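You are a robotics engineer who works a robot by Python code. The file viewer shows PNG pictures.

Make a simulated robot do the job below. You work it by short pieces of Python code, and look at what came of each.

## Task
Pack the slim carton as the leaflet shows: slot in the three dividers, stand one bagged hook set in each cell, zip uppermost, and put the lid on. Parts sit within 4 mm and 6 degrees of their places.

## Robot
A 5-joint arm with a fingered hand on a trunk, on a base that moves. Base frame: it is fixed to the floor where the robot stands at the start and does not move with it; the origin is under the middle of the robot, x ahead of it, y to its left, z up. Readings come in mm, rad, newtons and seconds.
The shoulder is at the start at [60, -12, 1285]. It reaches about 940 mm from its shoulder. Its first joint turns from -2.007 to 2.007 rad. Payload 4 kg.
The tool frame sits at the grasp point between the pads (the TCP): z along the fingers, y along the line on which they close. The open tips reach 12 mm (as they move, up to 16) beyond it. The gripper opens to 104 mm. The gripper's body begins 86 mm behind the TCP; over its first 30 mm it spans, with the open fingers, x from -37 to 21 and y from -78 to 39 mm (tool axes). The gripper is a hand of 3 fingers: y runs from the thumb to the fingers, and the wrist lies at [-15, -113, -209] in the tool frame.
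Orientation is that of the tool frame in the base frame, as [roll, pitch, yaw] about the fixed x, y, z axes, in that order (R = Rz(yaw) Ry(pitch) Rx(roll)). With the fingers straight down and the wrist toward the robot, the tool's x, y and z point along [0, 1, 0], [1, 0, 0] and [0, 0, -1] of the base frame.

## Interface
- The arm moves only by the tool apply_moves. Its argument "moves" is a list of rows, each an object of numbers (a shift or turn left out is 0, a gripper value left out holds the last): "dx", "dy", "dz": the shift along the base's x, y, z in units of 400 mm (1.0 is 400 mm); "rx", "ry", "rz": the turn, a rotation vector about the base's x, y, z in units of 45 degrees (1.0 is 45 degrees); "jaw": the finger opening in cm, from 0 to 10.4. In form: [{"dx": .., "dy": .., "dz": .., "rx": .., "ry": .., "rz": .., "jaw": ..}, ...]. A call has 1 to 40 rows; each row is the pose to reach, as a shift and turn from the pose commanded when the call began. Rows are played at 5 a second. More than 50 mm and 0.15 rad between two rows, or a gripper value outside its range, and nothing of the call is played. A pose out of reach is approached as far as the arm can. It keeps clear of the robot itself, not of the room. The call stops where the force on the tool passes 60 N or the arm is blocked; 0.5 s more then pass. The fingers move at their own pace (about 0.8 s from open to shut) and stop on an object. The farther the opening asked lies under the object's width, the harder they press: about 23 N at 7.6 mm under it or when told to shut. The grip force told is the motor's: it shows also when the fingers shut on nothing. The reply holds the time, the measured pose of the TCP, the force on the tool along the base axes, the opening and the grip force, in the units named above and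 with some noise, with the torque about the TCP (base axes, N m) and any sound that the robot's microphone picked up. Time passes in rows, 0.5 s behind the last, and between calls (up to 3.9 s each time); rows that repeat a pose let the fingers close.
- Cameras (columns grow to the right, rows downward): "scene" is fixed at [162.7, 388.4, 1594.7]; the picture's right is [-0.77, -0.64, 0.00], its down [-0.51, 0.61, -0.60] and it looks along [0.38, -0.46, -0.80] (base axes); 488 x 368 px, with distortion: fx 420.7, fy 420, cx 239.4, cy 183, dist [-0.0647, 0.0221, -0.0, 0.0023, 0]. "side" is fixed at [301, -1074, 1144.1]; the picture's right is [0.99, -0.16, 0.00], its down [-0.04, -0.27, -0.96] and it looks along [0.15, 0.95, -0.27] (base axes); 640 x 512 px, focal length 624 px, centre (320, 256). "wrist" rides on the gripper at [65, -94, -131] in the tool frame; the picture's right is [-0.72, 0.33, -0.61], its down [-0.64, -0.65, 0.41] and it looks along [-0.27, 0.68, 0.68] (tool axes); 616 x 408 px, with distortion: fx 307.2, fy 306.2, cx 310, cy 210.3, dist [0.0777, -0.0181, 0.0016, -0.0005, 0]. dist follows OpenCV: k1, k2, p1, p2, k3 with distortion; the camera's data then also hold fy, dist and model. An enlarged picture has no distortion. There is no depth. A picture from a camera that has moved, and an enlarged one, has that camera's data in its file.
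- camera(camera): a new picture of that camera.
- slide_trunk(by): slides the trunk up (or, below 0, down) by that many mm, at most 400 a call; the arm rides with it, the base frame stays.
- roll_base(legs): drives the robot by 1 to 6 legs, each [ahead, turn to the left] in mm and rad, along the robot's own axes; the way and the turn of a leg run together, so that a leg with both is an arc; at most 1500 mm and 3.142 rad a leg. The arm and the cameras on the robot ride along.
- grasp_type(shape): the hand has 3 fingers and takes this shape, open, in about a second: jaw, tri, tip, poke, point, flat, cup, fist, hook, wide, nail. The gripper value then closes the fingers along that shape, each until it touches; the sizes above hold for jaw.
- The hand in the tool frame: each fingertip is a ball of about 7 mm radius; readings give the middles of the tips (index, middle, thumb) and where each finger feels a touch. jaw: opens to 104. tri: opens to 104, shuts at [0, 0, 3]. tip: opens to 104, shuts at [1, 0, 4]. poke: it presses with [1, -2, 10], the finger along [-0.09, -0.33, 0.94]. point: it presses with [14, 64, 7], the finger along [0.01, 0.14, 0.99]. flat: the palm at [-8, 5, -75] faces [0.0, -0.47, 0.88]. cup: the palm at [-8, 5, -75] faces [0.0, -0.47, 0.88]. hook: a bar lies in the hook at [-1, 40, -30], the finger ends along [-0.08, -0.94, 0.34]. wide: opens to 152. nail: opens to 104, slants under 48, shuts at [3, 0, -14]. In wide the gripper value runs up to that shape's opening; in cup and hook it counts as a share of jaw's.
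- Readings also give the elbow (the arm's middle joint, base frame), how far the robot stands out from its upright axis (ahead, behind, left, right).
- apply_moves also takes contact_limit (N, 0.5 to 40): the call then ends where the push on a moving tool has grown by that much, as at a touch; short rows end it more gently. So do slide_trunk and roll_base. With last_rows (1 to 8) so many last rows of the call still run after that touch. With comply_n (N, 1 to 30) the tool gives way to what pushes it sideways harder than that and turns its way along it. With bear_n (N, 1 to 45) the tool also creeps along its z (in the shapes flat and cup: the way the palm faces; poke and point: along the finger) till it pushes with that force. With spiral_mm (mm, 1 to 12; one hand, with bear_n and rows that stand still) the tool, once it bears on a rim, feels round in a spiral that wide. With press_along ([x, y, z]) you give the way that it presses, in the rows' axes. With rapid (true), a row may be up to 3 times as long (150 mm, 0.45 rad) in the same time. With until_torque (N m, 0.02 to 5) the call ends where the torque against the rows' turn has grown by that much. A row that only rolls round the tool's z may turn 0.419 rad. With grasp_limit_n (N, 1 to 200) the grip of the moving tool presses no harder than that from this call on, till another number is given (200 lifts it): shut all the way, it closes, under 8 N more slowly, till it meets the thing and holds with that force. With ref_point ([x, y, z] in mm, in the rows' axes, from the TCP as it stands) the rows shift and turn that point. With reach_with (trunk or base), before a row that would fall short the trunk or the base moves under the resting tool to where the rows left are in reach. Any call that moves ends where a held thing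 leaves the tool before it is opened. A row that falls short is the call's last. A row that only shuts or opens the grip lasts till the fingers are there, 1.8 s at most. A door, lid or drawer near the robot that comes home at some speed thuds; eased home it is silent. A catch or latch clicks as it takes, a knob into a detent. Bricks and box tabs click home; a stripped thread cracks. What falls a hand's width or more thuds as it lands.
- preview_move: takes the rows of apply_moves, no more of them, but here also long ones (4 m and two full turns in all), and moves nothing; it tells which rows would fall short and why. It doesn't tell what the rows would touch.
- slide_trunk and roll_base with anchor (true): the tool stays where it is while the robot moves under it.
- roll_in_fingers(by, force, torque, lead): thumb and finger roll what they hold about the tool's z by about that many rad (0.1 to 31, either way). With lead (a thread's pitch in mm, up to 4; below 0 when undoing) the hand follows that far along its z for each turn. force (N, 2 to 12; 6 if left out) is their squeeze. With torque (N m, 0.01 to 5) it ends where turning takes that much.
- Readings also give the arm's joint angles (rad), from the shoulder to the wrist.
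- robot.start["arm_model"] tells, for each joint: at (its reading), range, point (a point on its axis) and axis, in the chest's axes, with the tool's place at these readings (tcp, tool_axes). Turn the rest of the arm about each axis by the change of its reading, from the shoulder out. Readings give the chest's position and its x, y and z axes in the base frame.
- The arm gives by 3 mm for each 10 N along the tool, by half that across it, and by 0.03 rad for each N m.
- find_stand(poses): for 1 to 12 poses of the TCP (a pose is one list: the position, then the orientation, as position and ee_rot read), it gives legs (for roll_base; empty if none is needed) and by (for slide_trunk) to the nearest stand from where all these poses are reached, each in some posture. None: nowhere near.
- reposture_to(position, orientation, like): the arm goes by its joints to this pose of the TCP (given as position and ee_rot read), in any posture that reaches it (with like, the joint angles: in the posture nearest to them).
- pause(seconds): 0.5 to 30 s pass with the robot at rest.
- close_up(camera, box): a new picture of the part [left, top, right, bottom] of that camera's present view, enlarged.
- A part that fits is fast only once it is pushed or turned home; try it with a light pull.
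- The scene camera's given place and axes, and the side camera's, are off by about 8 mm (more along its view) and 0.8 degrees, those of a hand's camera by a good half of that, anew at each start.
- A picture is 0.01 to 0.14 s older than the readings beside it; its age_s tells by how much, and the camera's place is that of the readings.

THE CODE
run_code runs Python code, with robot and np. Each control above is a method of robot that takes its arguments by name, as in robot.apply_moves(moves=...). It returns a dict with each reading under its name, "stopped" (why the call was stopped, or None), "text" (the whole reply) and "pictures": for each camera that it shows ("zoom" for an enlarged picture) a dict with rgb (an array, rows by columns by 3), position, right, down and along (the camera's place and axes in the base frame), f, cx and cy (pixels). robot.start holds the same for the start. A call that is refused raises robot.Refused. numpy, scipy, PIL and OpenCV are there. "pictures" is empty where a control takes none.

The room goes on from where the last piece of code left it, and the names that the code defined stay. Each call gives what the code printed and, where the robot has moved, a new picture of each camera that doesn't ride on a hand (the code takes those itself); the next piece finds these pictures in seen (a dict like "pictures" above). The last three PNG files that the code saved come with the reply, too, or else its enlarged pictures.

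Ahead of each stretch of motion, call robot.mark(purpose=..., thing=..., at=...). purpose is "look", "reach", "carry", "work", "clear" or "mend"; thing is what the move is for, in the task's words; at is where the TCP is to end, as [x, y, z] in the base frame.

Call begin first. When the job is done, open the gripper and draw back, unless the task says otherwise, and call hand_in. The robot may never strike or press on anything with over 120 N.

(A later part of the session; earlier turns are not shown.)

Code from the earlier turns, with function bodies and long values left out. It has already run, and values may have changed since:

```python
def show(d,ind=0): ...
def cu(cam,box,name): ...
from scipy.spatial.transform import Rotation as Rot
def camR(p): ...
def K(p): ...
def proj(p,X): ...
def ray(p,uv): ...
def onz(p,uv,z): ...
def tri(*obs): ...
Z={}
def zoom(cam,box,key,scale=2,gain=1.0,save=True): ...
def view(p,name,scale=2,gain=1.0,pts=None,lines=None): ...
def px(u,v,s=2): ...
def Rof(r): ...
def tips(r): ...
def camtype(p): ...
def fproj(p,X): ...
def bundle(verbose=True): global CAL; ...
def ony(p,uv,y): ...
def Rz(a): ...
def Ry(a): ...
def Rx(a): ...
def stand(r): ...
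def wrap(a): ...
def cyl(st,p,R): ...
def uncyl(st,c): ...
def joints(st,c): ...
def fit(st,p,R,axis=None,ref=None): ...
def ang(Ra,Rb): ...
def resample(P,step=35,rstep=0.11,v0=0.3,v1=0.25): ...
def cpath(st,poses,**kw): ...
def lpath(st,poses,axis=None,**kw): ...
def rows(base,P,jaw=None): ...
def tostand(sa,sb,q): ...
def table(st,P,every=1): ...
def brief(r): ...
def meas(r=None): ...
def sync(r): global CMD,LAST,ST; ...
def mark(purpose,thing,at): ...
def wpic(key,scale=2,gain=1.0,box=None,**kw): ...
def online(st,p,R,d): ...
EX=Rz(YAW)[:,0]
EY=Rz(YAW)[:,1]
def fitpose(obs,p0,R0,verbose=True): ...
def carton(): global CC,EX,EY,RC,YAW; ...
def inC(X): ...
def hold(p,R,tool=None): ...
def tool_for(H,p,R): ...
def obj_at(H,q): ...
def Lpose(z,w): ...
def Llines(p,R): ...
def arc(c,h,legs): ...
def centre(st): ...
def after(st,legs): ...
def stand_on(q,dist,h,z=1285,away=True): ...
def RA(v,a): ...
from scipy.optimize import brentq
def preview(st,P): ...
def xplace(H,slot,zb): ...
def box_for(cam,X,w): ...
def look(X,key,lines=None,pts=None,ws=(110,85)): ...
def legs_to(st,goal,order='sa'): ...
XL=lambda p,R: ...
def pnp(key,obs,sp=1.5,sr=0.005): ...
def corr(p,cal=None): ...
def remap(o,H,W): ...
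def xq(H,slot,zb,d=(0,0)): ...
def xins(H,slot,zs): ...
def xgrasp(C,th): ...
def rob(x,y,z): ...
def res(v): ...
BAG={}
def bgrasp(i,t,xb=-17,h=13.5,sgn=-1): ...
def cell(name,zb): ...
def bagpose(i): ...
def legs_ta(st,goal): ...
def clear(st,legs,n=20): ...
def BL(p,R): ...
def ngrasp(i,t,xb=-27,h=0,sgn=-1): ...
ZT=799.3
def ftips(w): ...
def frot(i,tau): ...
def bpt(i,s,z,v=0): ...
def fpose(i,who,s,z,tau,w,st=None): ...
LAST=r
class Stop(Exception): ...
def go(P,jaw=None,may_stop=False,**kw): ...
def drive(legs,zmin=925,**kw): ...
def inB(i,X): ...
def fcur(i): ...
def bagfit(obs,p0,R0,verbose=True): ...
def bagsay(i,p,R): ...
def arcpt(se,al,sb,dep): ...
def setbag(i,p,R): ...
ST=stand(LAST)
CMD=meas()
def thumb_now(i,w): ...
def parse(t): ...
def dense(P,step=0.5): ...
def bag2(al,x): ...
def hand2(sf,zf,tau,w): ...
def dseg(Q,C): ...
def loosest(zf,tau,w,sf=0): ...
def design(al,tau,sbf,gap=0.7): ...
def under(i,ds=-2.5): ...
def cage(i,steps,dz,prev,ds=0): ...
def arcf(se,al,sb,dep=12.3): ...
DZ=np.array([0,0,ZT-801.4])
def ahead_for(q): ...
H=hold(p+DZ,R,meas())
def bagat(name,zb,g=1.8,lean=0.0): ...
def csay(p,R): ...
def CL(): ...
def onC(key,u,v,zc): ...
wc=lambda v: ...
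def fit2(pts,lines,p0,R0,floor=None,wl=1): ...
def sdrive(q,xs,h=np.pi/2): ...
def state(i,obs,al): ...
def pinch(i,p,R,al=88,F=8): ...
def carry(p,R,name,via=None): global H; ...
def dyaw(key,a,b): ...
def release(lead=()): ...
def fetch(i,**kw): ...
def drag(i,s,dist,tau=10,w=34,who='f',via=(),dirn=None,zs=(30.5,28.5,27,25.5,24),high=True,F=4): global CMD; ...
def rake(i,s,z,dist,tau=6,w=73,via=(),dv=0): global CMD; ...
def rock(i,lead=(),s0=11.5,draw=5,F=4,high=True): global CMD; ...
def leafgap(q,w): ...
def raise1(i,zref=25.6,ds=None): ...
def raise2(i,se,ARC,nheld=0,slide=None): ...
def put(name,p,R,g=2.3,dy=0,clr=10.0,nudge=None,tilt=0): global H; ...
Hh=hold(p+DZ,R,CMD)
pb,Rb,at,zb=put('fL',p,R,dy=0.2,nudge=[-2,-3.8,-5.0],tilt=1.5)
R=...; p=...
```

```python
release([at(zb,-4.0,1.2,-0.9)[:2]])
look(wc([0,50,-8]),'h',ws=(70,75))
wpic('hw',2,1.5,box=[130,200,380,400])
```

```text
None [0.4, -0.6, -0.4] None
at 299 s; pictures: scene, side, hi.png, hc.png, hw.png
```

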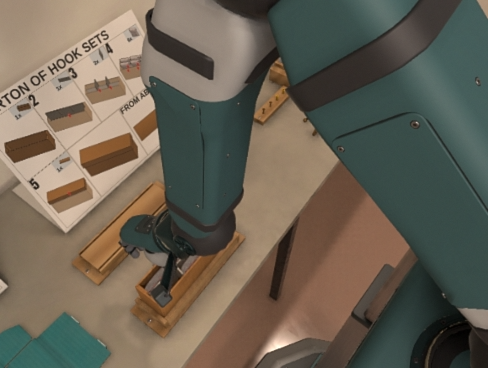

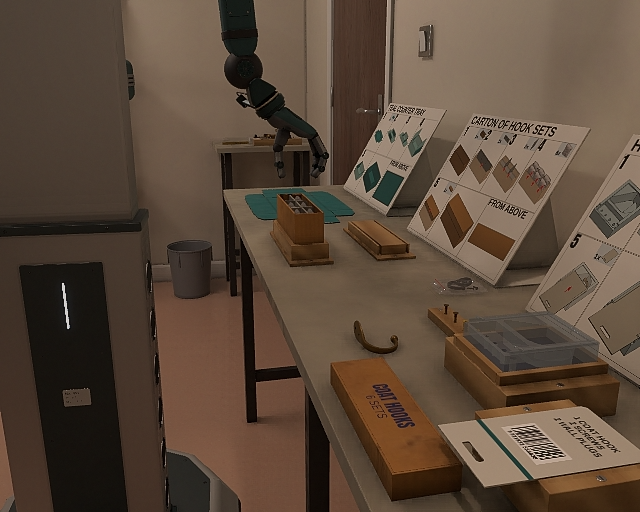

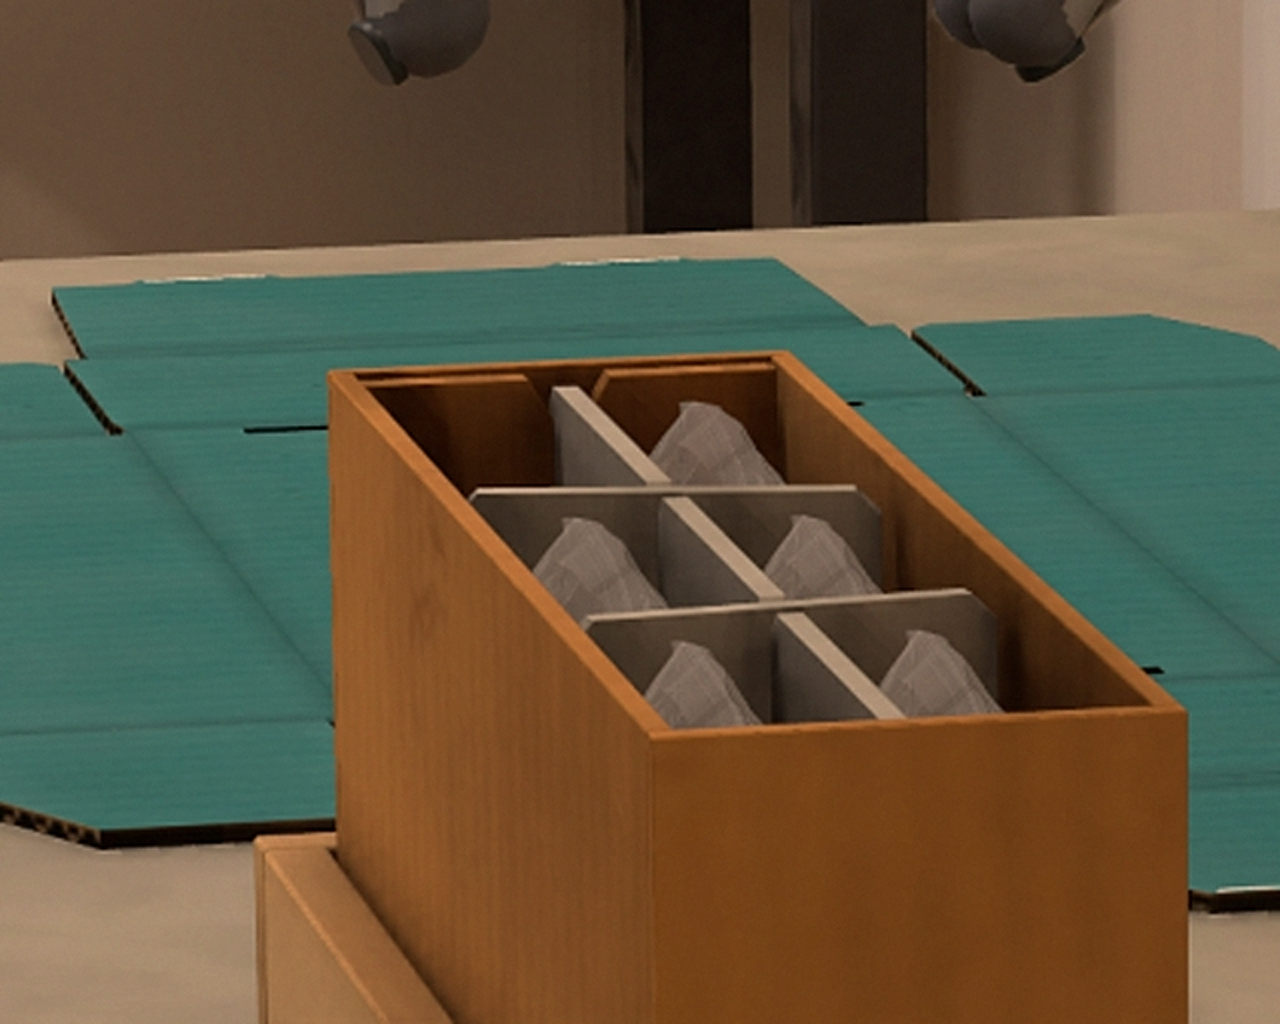

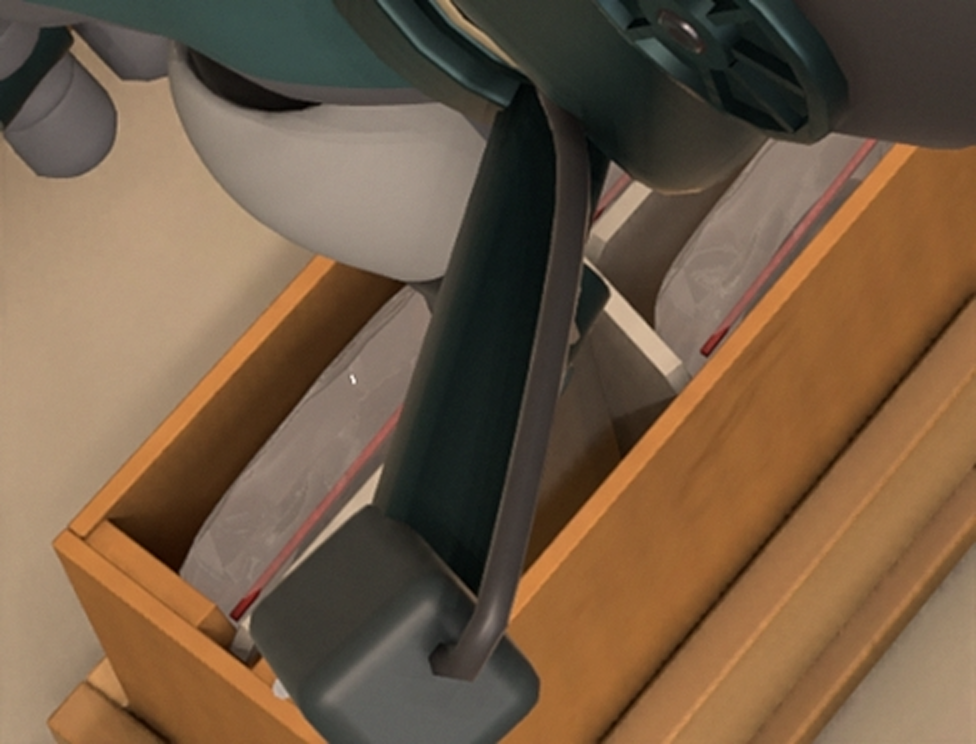

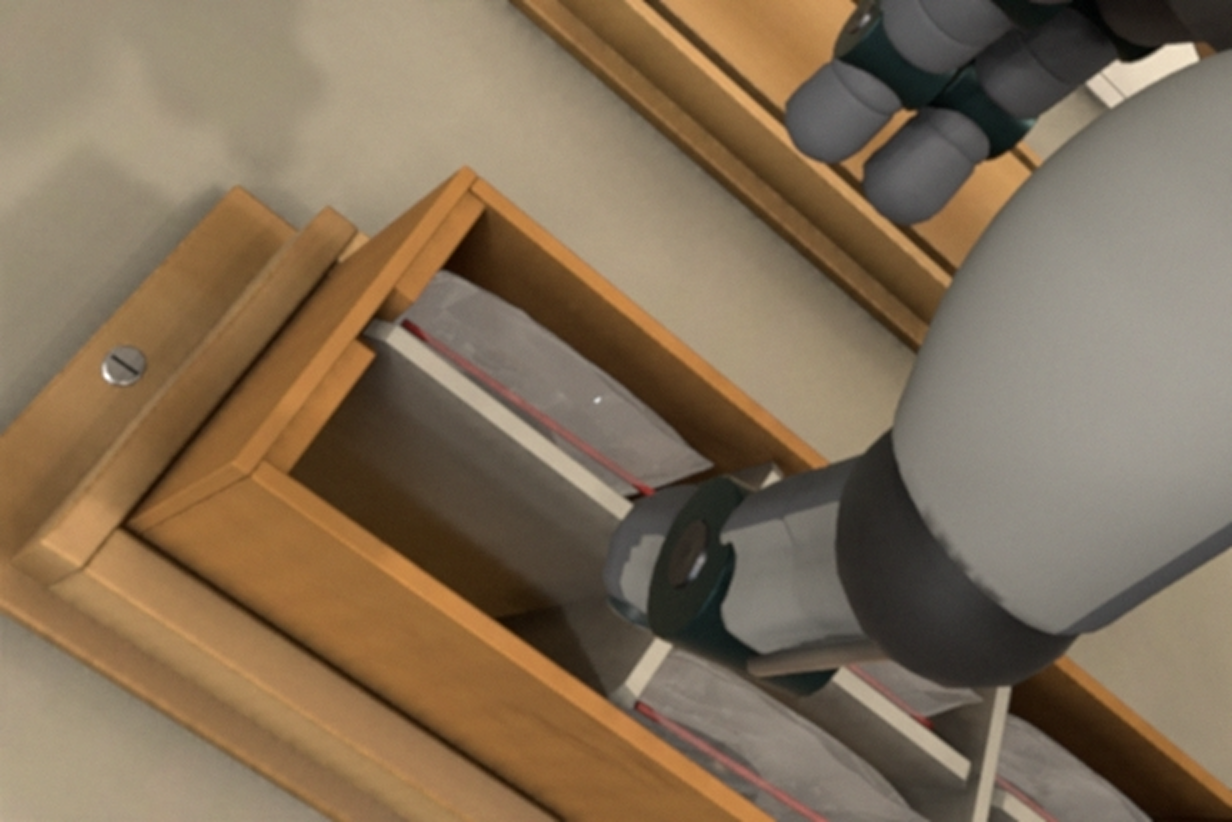

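```python
o,B=BAG[6]; print(BAG[6])
B7=B@Rz(np.pi); tail6=o+B@[-72,0,0]; BAG[7]=(tail6+B7@[-9,0,0],B7)     # s=81 at b6's tail
q=fpose(7,'f',0,20,np.radians(3),73); d=ahead_for(q); st2=after(ST,[[d,0]]); print(d,st2,clear(ST,[[d,0]]))
q=fpose(7,'f',85,19,np.radians(3),73,st2); print(q[0],leafgap(q,73))
BAG[8]=(o+B@[186,0,0],B); print('tail after',bpt(8,0,0))
keys=[('t',11.5,26,6,73),('f',54,22,10,34),('f',44,39,1,25),('f',29,56,1.5,24)]
for dy in (-130,-110,-90,60,80,100,120):
    st=st2.copy(); st[1]+=dy; out=[]
    for who,s,z,tau,w in keys:
        qq=fpose(8,who,s,z,np.radians(tau),w); X=bpt(8,s,z); f=fit(st,*qq,axis=B[:,0],ref=X); c=cyl(st,*f[:2])[0]
        out.append((round(np.degrees(f[2]),1),round(c[4],3),round(c[1]),round(c[3],2)))
    print(dy,[tuple(float(k) for k in x) for x in out])
```

```text
(array([ 654.663, -130.926,  801.4  ]), array([[-1.   , -0.023,  0.   ],
       [ 0.023, -1.   ,  0.   ],
       [ 0.   ,  0.   ,  1.   ]]))
-318.8419956165095 [  29.426 -130.531 1284.784    1.562] (62, 193)
[ 687.548 -130.474  824.516] [13.8 12.   7.9 16.8 38.5 15.1 13.3  9.2 18.  39.7]
tail after [ 540.693 -128.334  799.3  ]
-130 [(13.3, -2.713, 582.0, 3.73), (10.7, -2.748, 588.0, 3.65), (15.2, -2.71, 631.0, 3.82), (14.4, -2.726, 642.0, 3.8)]
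-110 [(11.5, -2.764, 573.0, 3.72), (9.3, -2.796, 580.0, 3.64), (13.2, -2.762, 622.0, 3.81), (12.5, -2.776, 634.0, 3.79)]
-90 [(9.8, -2.817, 566.0, 3.71), (7.9, -2.844, 573.0, 3.63), (11.2, -2.815, 615.0, 3.8), (10.7, -2.828, 627.0, 3.78)]
60 [(-2.7, 3.051, 549.0, 3.68), (-2.1, 3.059, 558.0, 3.61), (-3.0, 3.051, 599.0, 3.77), (-2.9, 3.055, 612.0, 3.76)]
80 [(-4.3, 2.996, 552.0, 3.69), (-3.5, 3.008, 561.0, 3.62), (-4.9, 2.996, 602.0, 3.77), (-4.7, 3.001, 615.0, 3.77)]
100 [(-6.0, 2.941, 557.0, 3.69), (-4.8, 2.958, 565.0, 3.62), (-6.8, 2.941, 606.0, 3.78), (-6.5, 2.948, 619.0, 3.77)]
120 [(-7.6, 2.887, 562.0, 3.7), (-6.1, 2.909, 570.0, 3.62), (-8.7, 2.886, 612.0, 3.79), (-8.3, 2.896, 624.0, 3.78)]
at 299 s; pictures: none, as the robot has not moved
```

```python
d+=97; st2=after(ST,[[d,0]])
nrm=B7@np.array([0.826,0,0.563])
def rpose(s,z,st,tau=3):
    q=fpose(7,'f',s,z,np.radians(tau),73); return fit(st,*q,axis=nrm,ref=bpt(7,s,z))[:2]
for s in (85,-104):
    q=rpose(s,19,st2); print([inB(7,q[0]+q[1]@t).round(1) for t in ftips(73)],leafgap(q,73).min())
preview(st2,[rpose(85,50,st2),rpose(85,19,st2),rpose(-104,19,st2)])
mark('reach','bagged hook set',rpose(85,19,st2)[0])
drive([[d,0]])
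look(wc([0,40,-8]),'m',ws=(70,85))
P=cpath(ST,[CMD,rpose(80,60,ST),rpose(85,28,ST)],step=32); print(min(leafgap(q,73).min() for q in P))
go(P,73,quiet=True); print([inB(7,k).round(1) for k in tips(LAST)])
r=go([rpose(85,z,ST) for z in (24,21,18.5)],73,contact_limit=2.5,may_stop=True,quiet=True); print(r['stopped'],r['force'],r.get('touch'),[inB(7,k).round(1) for k in tips(r)])
assert not r['stopped']
mark('work','bagged hook set',rpose(-106,18.5,ST)[0])
n=14; us=[(1-np.cos(np.pi*(k+1)/n))/2 for k in range(n)]
r=go([rpose(85-191*u,18.5,ST) for u in us],73,may_stop=True,quiet=True); print(r['stopped'],r['force'],r.get('touch'),[inB(7,k).round(1) for k in tips(r)])
look(bpt(8,40,15),'h')
```

```text
[array([85.4,  7.2, 18.7]), array([84.5, -9.8, 19.5]), array([-2.4,  5.3, 24.5])] 7.4
[array([-103.5,    7.2,   18.5]), array([-104.7,   -9.8,   19.7]), array([-191.3,    6.8,   24.4])] 170.3
2 lead rows; every row is in reach
{'stopped': None, 'time': 301.0, 'position': [461.6, 18.1, 949.1], 'ee_rot': [-3.132, 0.01, 1.672], 'force': [0.4, 0.1, 0.1], 'wrist_torque': [0.03, -0.01, 0.0], 'opening': 54.6, 'finger_force': 0.1, 'fingertips': [[5.9, 34.1, 4.0], [-10.6, 35.0, 3.9], [0.2, -35.8, 2.5]], 'joint angles': [1.477, 0.744, 0.0, 2.314, 0.0, -0.553, -0.019], 'robot x, y, heading': [31.2, -92.9, 1.559], 'chest position': [28.7, -94.6, 1286.2]}
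   {'stops so far': 1}
stand [  29.276  -34.6   1286.32     1.561] [286.0, 286.0, 326.0, 502.0]
11.9
[array([85.8, 10.6, 28.5]), array([86.2, -6.4, 28.9]), array([-1.4,  8.8, 33.6])]
None [-0.4, 0.6, 0.0] None [array([86.2, 10.9, 18.4]), array([86.6, -6.1, 18.8]), array([-1. ,  9.1, 23.3])]
None [-0.3, 0.3, 0.8] None [array([-105.8,    9.6,   18.3]), array([-105.6,   -7.4,   19.2]), array([-193. ,    9.1,   22.9])]
at 308 s; pictures: scene, side, mc.png, hi.png, hc.png
```

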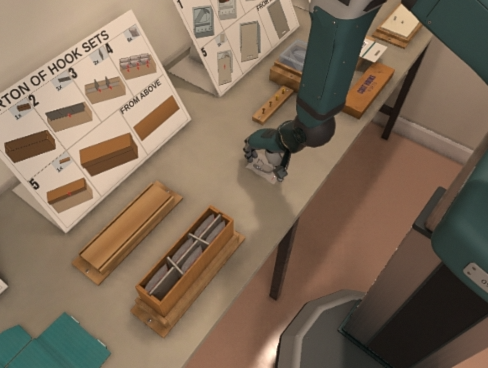

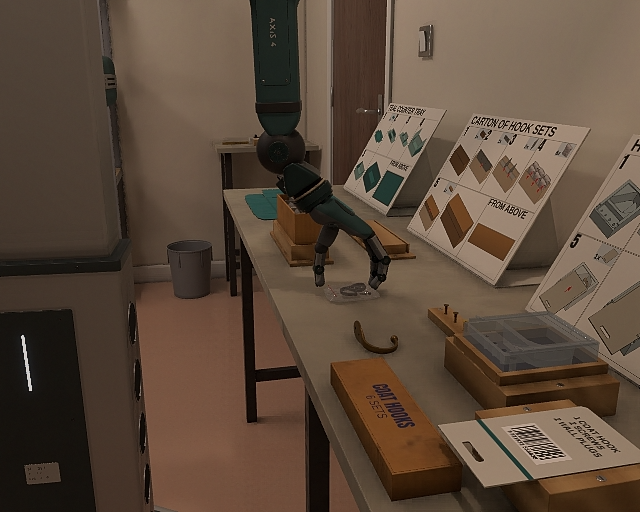

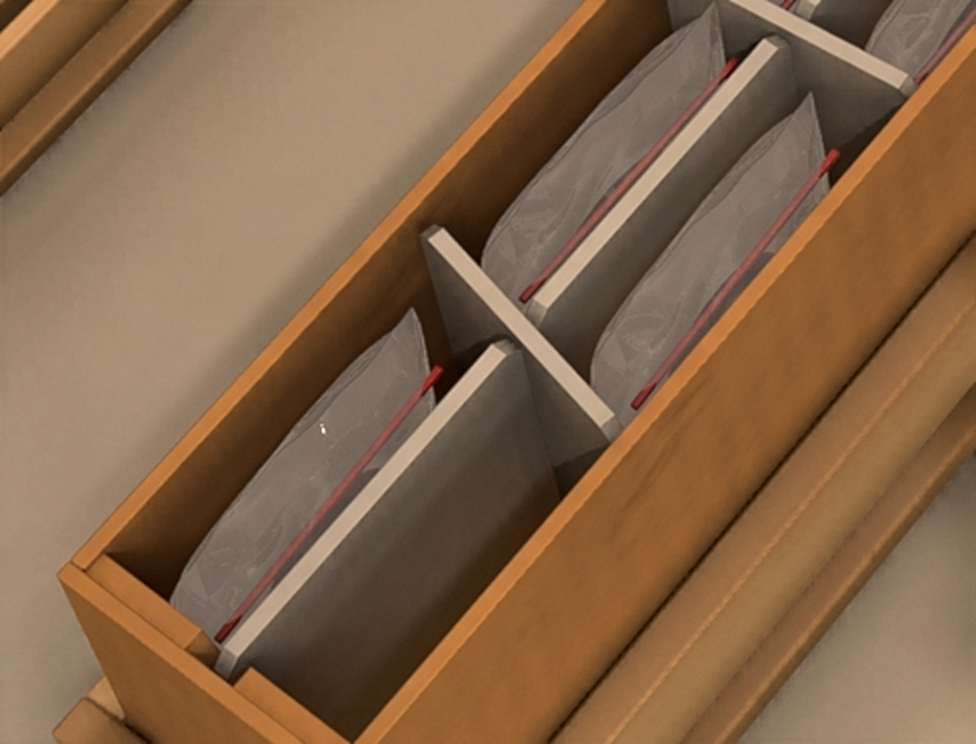

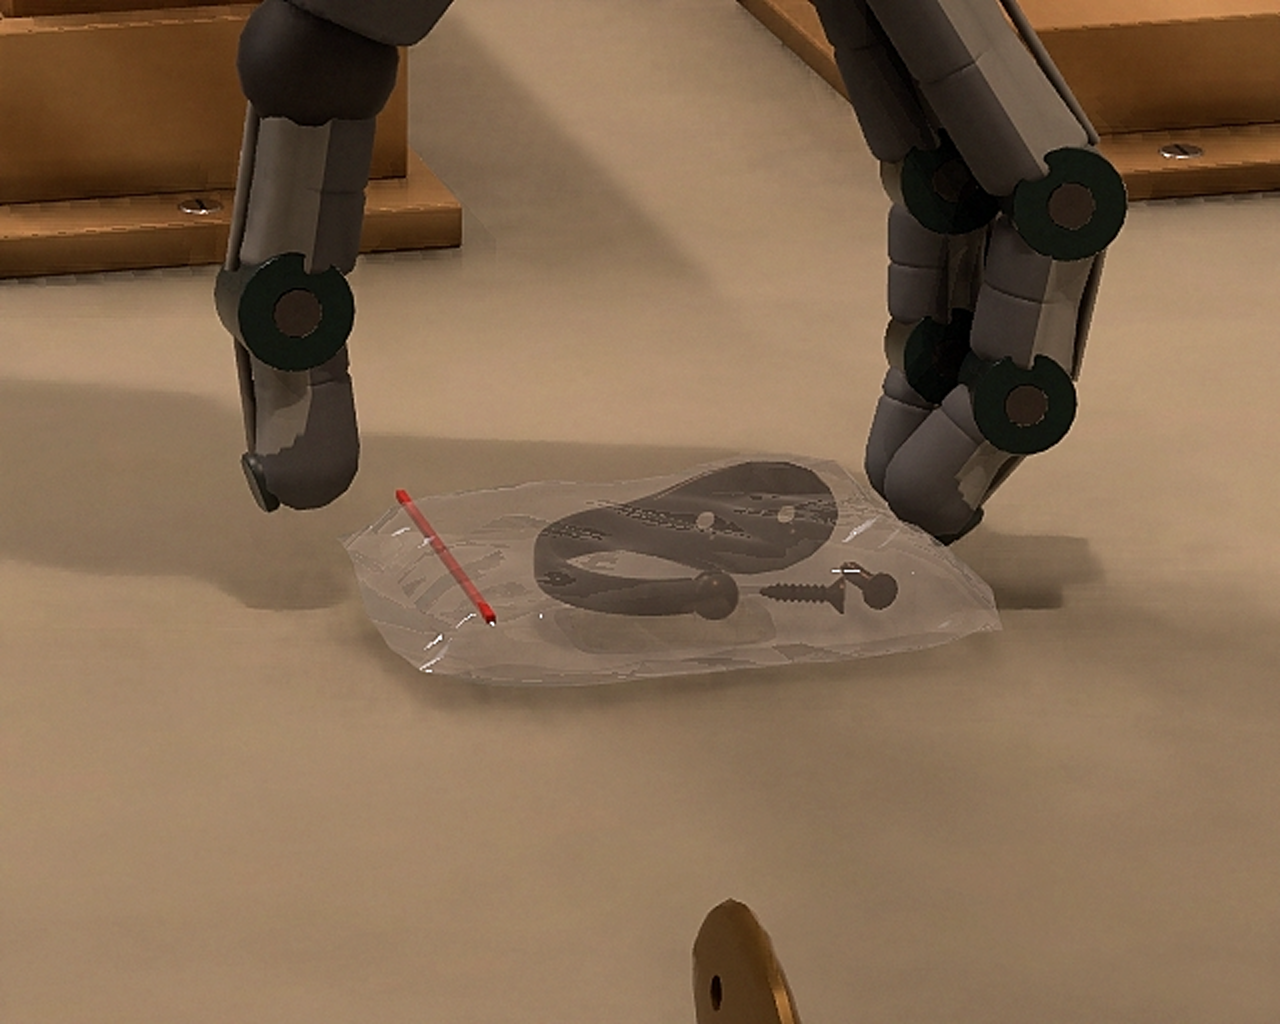

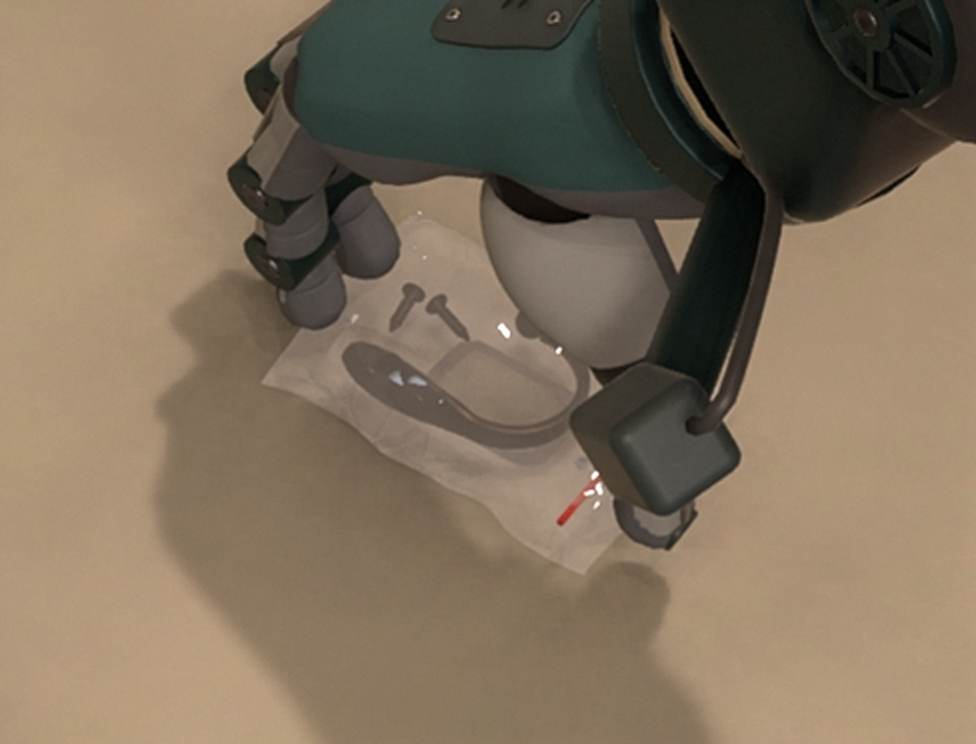

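```python
p6,R6=bagfit([('zm','hi',400,494),('zp','hi',490,620),('ball','hi',715,595),('em','hi',337,539),('ep','hi',421,672),('tp','hi',1002,629),('tm','hc',261,382),('zm','hc',560,523),('em','hc',584,575),('tp','hc',420,212)],*bagpose(8))[:2]
setbag(6,p6,R6); B=BAG[6][1]
for who,s,z,tau,w in keys:
    qq=fpose(6,who,s,z,np.radians(tau),w); f=fit(ST,*qq,axis=B[:,0],ref=bpt(6,s,z)); print(np.degrees(f[2]).round(1),cyl(ST,*f[:2])[0].round(3))
print(cyl(ST,*CMD)[0])
view(corr(Z['mi']),'mi',2,1.8)
```

```text
resid [0.3 0.3 0.4 0.1 0.6 0.4 0.5 0.  0.2 0.3]
bag 6 tail [ 543.2 -129.3  810.7] zip mid [ 471.3 -134.   810.6] yaw -176.3 rise -0.1
-9.6 [  -0.206  562.341 1042.671    3.706    2.824]
-7.7 [  -0.193  569.846 1054.852    3.63     2.851]
-11.0 [  -0.192  611.844 1052.477    3.795    2.822]
-10.4 [  -0.184  623.584 1070.822    3.784    2.835]
[  -0.207  373.22  1038.919    2.54    -0.152]
at 308 s; pictures: mi.png
```

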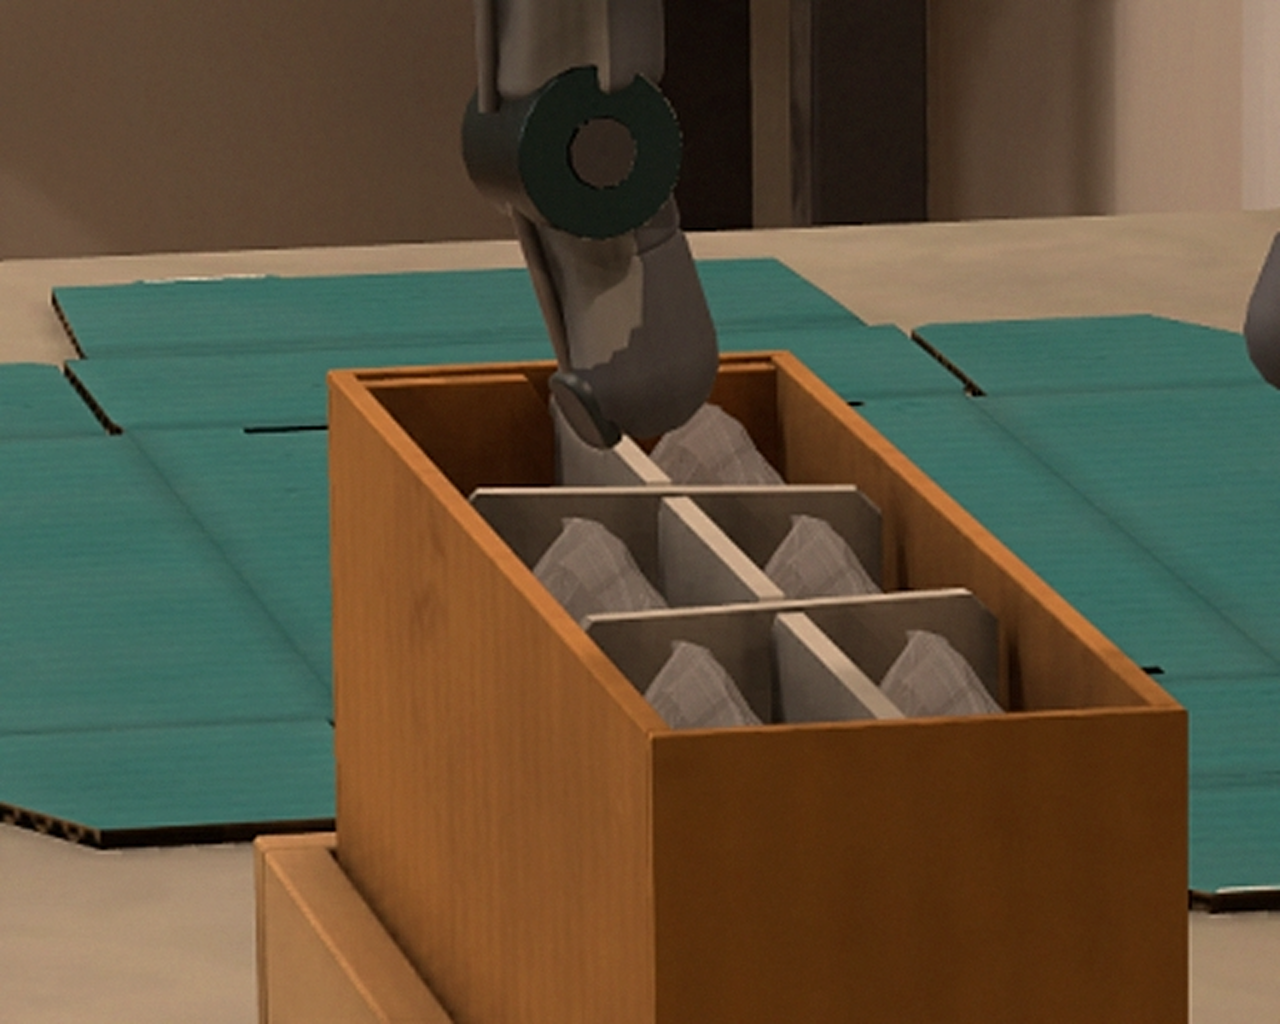

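```python
dyaw('mc',(434,232),(605,417)); dyaw('mi',(479,491),(854,487))
for nm,pts,ls in [('fL',[('zp','mc',219,640),('zm','mc',441,369),('em','mc',412,308),('ep','mi',681,403)],[('e','mi',775,483)]),
 ('fM',[('zp','mc',523,302),('zm','mc',737,59),('em','mc',715,1),('ep','mi',791,516)],[('e','mi',872,592)]),
 ('nM',[('zp','mc',635,408),('zm','mc',836,152),('em','mc',811,92),('ep','mi',563,517)],[('e','mi',660,606)])]:
    pb,Rb=bagat(nm,-85,2); p,R=fit2(pts,ls,pb-DZ,Rb,floor=-85.5); print(nm,end=' '); csay(p,R)
def rollat(d): return cyl(after(ST,[[d,0]]),*fpose(6,'f',44,39,np.radians(1),25,after(ST,[[d,0]])))[0][4]
d=brentq(lambda d:rollat(d)-2.945,-90,0); st2=after(ST,[[d,0]]); print(d,st2)
hov=fpose(6,'t',11.5,85,np.radians(6),73,st2); h1=tostand(st2,ST,hov)
up=(CMD[0]+[8,0,45],CMD[1])
c0=cyl(ST,*up)[0]; c1=cyl(ST,*h1)[0]; cm=(c0+c1)/2; cm[2]+=45
P=cpath(ST,[CMD,up,cm,h1],step=45,rstep=0.135); print(len(P))
for q in P[::2]: print(q[0].round(0),[round(float((q[0]+q[1]@t)[2]-ZT)) for t in ftips(73)],(q[0]+q[1]@[65,-94,-131]).round(0))
r=robot.preview_move(moves=rows(CMD,P,73)); print(r['text'].split('\nfingertips')[0])
preview(st2,[hov]+[fpose(6,who,s,z,np.radians(tau),w,st2) for who,s,z,tau,w in keys]) if False else None
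```

```text
[21.1 28.7 -1.8] [-21.1  36.8  -1.8] yaw -10.8 y at middle 32.8
[20.7 28.4 -1.8] [-21.6  36.1  -1.8] yaw -10.4 y at middle 32.2
res [ 0.2 -0.  -0.2  0.3  0.2 -0.1  0.1  0.   0.3 -0. ]
fL tail mid in carton [ 11.9  69.4 -85.5] zip mid [ 11.2  69.5 -13.5] rot(about up, width, thick) [ 2.6 -0.6  0.1]
res [ 0.1  0.  -0.1  0.3  0.1 -0.3  0.  -0.   0.1 -0.1]
fM tail mid in carton [ 13.6  -2.7 -85. ] zip mid [  9.4  -0.6 -13.1] rot(about up, width, thick) [-0.5 -3.3  1.7]
res [ 0.1 -0.1 -0.1  0.3  0.1 -0.1  0.   0.1  0.2  0. ]
nM tail mid in carton [-14.5   2.3 -85.2] zip mid [-15.6   3.1 -13.2] rot(about up, width, thick) [ 2.3 -0.9  0.6]
-44.004440833398995 [  28.854  -78.602 1286.32     1.561]
27
[ 500. -123.  844.] [38, 39, 44] [419. -40. 973.]
[ 514. -114.  888.] [81, 80, 90] [ 447.  -35. 1027.]
[ 514. -101.  895.] [84, 82, 102] [ 474.  -31. 1049.]
[513. -90. 899.] [83, 80, 112] [ 500.  -32. 1063.]
[512. -82. 902.] [81, 78, 119] [ 524.  -39. 1070.]
[511. -76. 903.] [79, 76, 125] [ 546.  -51. 1072.]
[511. -72. 904.] [76, 75, 128] [ 565.  -66. 1069.]
[512. -71. 902.] [74, 74, 127] [ 581.  -83. 1061.]
[512. -71. 900.] [72, 73, 123] [ 590. -102. 1052.]
[510. -74. 896.] [70, 73, 116] [ 594. -120. 1041.]
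[505. -78. 891.] [70, 74, 107] [ 592. -137. 1030.]
[499. -83. 887.] [71, 74, 97] [ 586. -151. 1022.]
[492. -88. 884.] [73, 75, 89] [ 577. -160. 1017.]
[488. -90. 882.] [74, 76, 85] [ 573. -164. 1015.]
every row is in reach
at 308 s; pictures: scene, side
```

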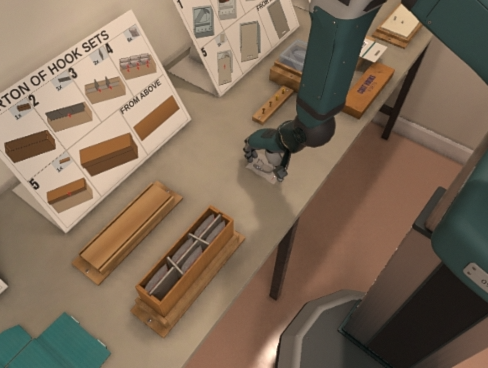

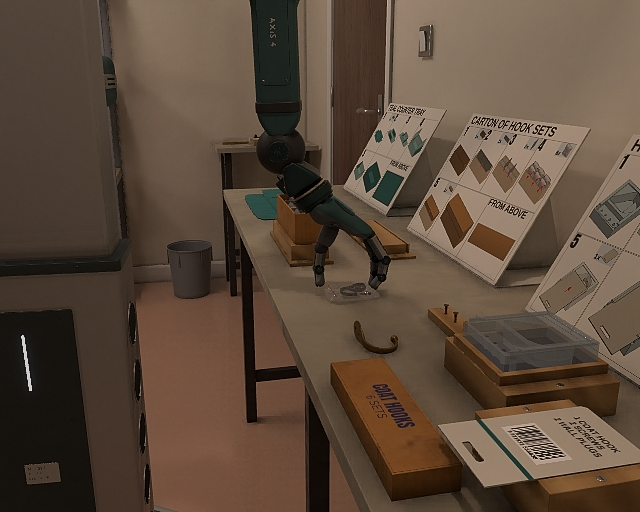

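```python
mark('reach','bagged hook set',fpose(6,'t',11.5,26,np.radians(6),73,st2)[0])
r=go(P,73)
drive([[d,0]],zmin=860)
print([cyl(ST,*fpose(6,who,s,z,np.radians(tau),w,ST))[0][4].round(3) for who,s,z,tau,w in keys])
Q=cpath(ST,[CMD]+[fpose(6,who,s,z,np.radians(tau),w,ST) for who,s,z,tau,w in keys],step=40)
print(robot.preview_move(moves=rows(CMD,Q,73))['text'].split('\nfingertips')[0])
look(bpt(6,40,15),'h',lines=BL(*bagpose(6)))
```

```text
{'stopped': None, 'time': 314.0, 'position': [488.9, -88.4, 883.0], 'ee_rot': [-3.036, 0.105, -1.506], 'force': [-0.5, -0.3, -0.2], 'wrist_torque': [0.01, -0.04, 0.03], 'opening': 72.8, 'finger_force': 0.1, 'fingertips': [[6.4, 43.1, 3.5], [-10.6, 44.3, 4.1], [0.2, -45.5, 2.7]], 'joint angles': [1.667, 1.18, 0.0, 1.382, 0.0, 1.129, 2.943], 'robot x, y, heading': [31.2, -92.9, 1.559], 'chest position': [29.2, -92.2, 1286.2]}
   {"joints allow a turn about the tool's z of": [0.0, 0.0], 'stops so far': 1}
  err [1.  1.6 0.7] [ 0.18 -0.04 -0.01] stand now [  29.776  -32.2   1286.206    1.561]
{'stopped': None, 'time': 315.4, 'position': [488.7, -131.0, 882.1], 'ee_rot': [-3.038, 0.103, -1.504], 'force': [-0.2, 0.5, 0.5], 'wrist_torque': [-0.02, -0.01, 0.02], 'opening': 72.8, 'finger_force': 0.1, 'fingertips': [[6.4, 43.1, 3.5], [-10.6, 44.3, 4.1], [0.2, -45.5, 2.7]], 'joint angles': [1.667, 1.182, 0.0, 1.382, 0.0, 1.129, 2.943], 'robot x, y, heading': [27.6, -136.7, 1.558], 'chest position': [29.3, -135.2, 1285.6]}
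   {'stops so far': 1}
stand [  29.864  -75.2   1285.576    1.561] [286.0, 286.0, 326.0, 607.0]
[np.float64(2.936), np.float64(2.953), np.float64(2.935), np.float64(2.943)]
every row is in reach
at 315 s; pictures: scene, side, hi.png, hc.png
```

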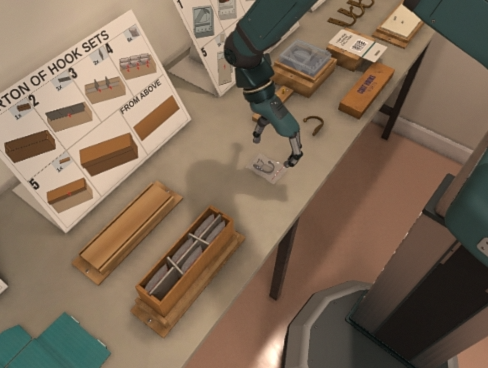

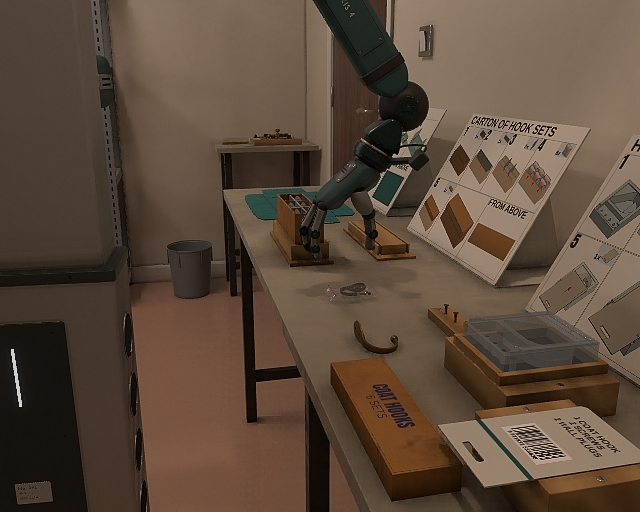

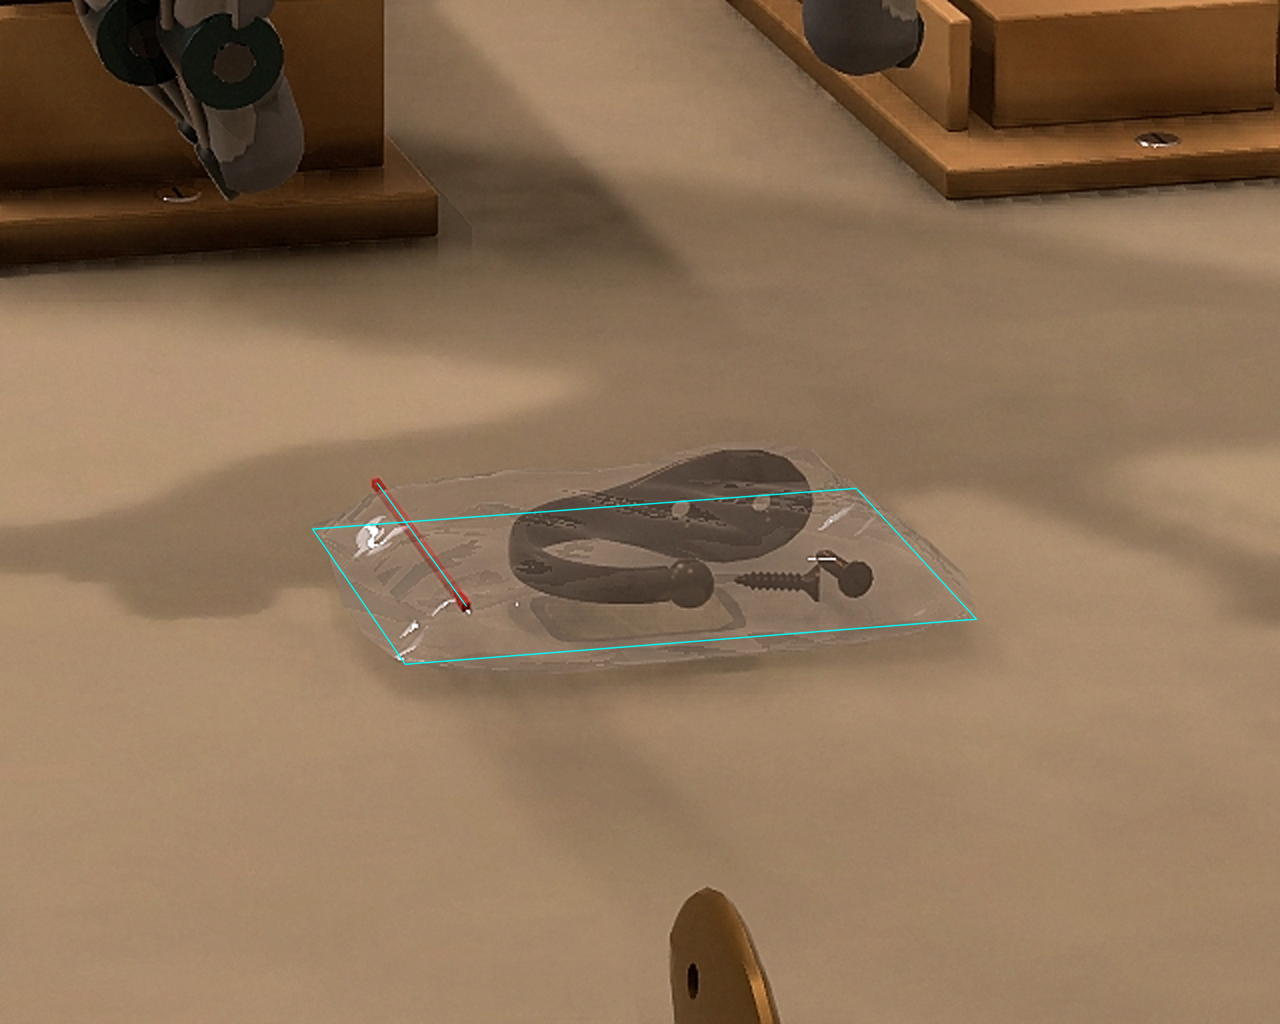

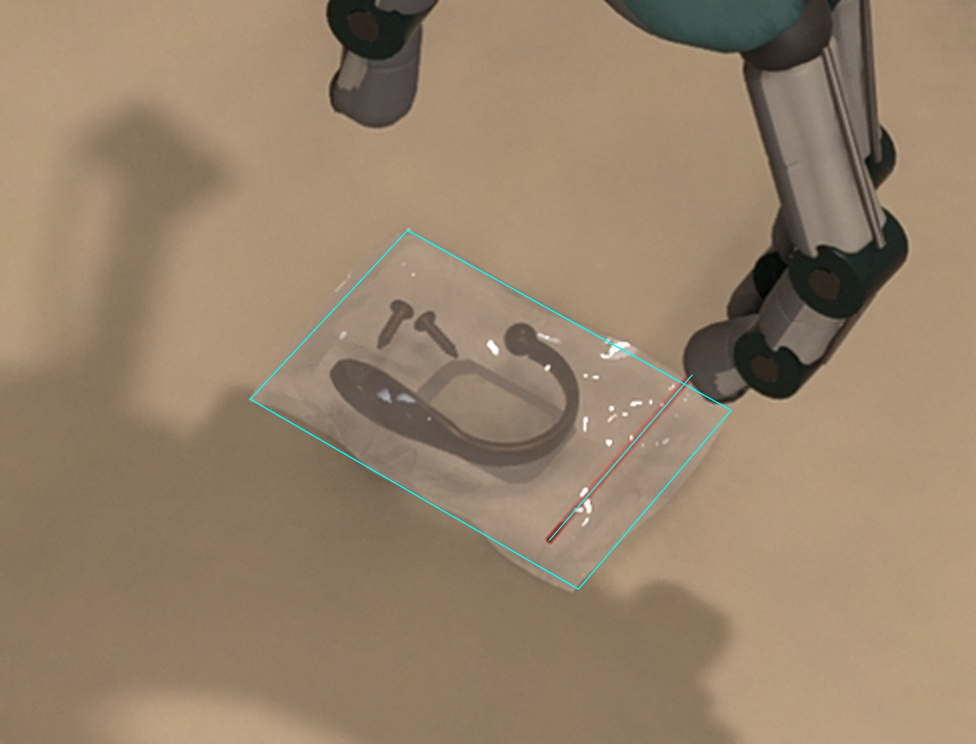

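```python
rock(6,s0=12.7,high=False,lead=[fpose(6,'t',12.7,55,np.radians(6),73,ST)]) if False else None
tau=np.radians(6)
def rock(i,lead=(),s0=11.5,draw=5,F=4,step=32):
    global CMD
    tau=np.radians(6);w=73;L=BAG[i][1][:,0]
    P=cpath(ST,[CMD]+list(lead)+[fpose(i,'t',s0,32,tau,w,ST)],step=step)
    go(P,w,quiet=True); m=meas(); CMD=((CMD[0]+m[0])/2,CMD[1]); print('hover',thumb_now(i,w),[inB(i,k).round(1) for k in tips(LAST)])
    r=go([fpose(i,'t',s0,z,tau,w,ST) for z in (29.5,27.5,26,24.5,23)],w,contact_limit=2.5,may_stop=True,quiet=True)
    t0=thumb_now(i,w);print('touch at',t0,r['force'],r.get('touch'),r['fingertips'][2])
    assert r['stopped'] and 23<t0[2]<30
    p0,R0=CMD
    r=go([(p0-L*d*draw,R0) for d in (.2,.45,.75,1)],w,bear_n=F,quiet=True)
    CMD=meas(); print('rocked',thumb_now(i,w),r['force'],r.get('touch'),r['fingertips'][2])
rock(6,s0=12.7)
look(bpt(6,40,15),'h')
```

```text
hover [13.458  0.09  31.732] [array([101.1,   6.6,  21. ]), array([102.2, -10.4,  22.2]), array([13. ,  1.7, 31.4])]
touch at [12.039  0.771 26.504] [-0.6, 0.7, 1.8] [None, None, [-0.4, -43.5, 8.9]] [0.2, -45.5, 2.7]
rocked [ 7.776  1.361 25.404] [0.2, 0.1, 3.0] [None, None, [0.7, -42.9, 8.6]] [0.2, -45.5, 2.7]
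at 320 s; pictures: scene, side, hi.png, hc.png
```

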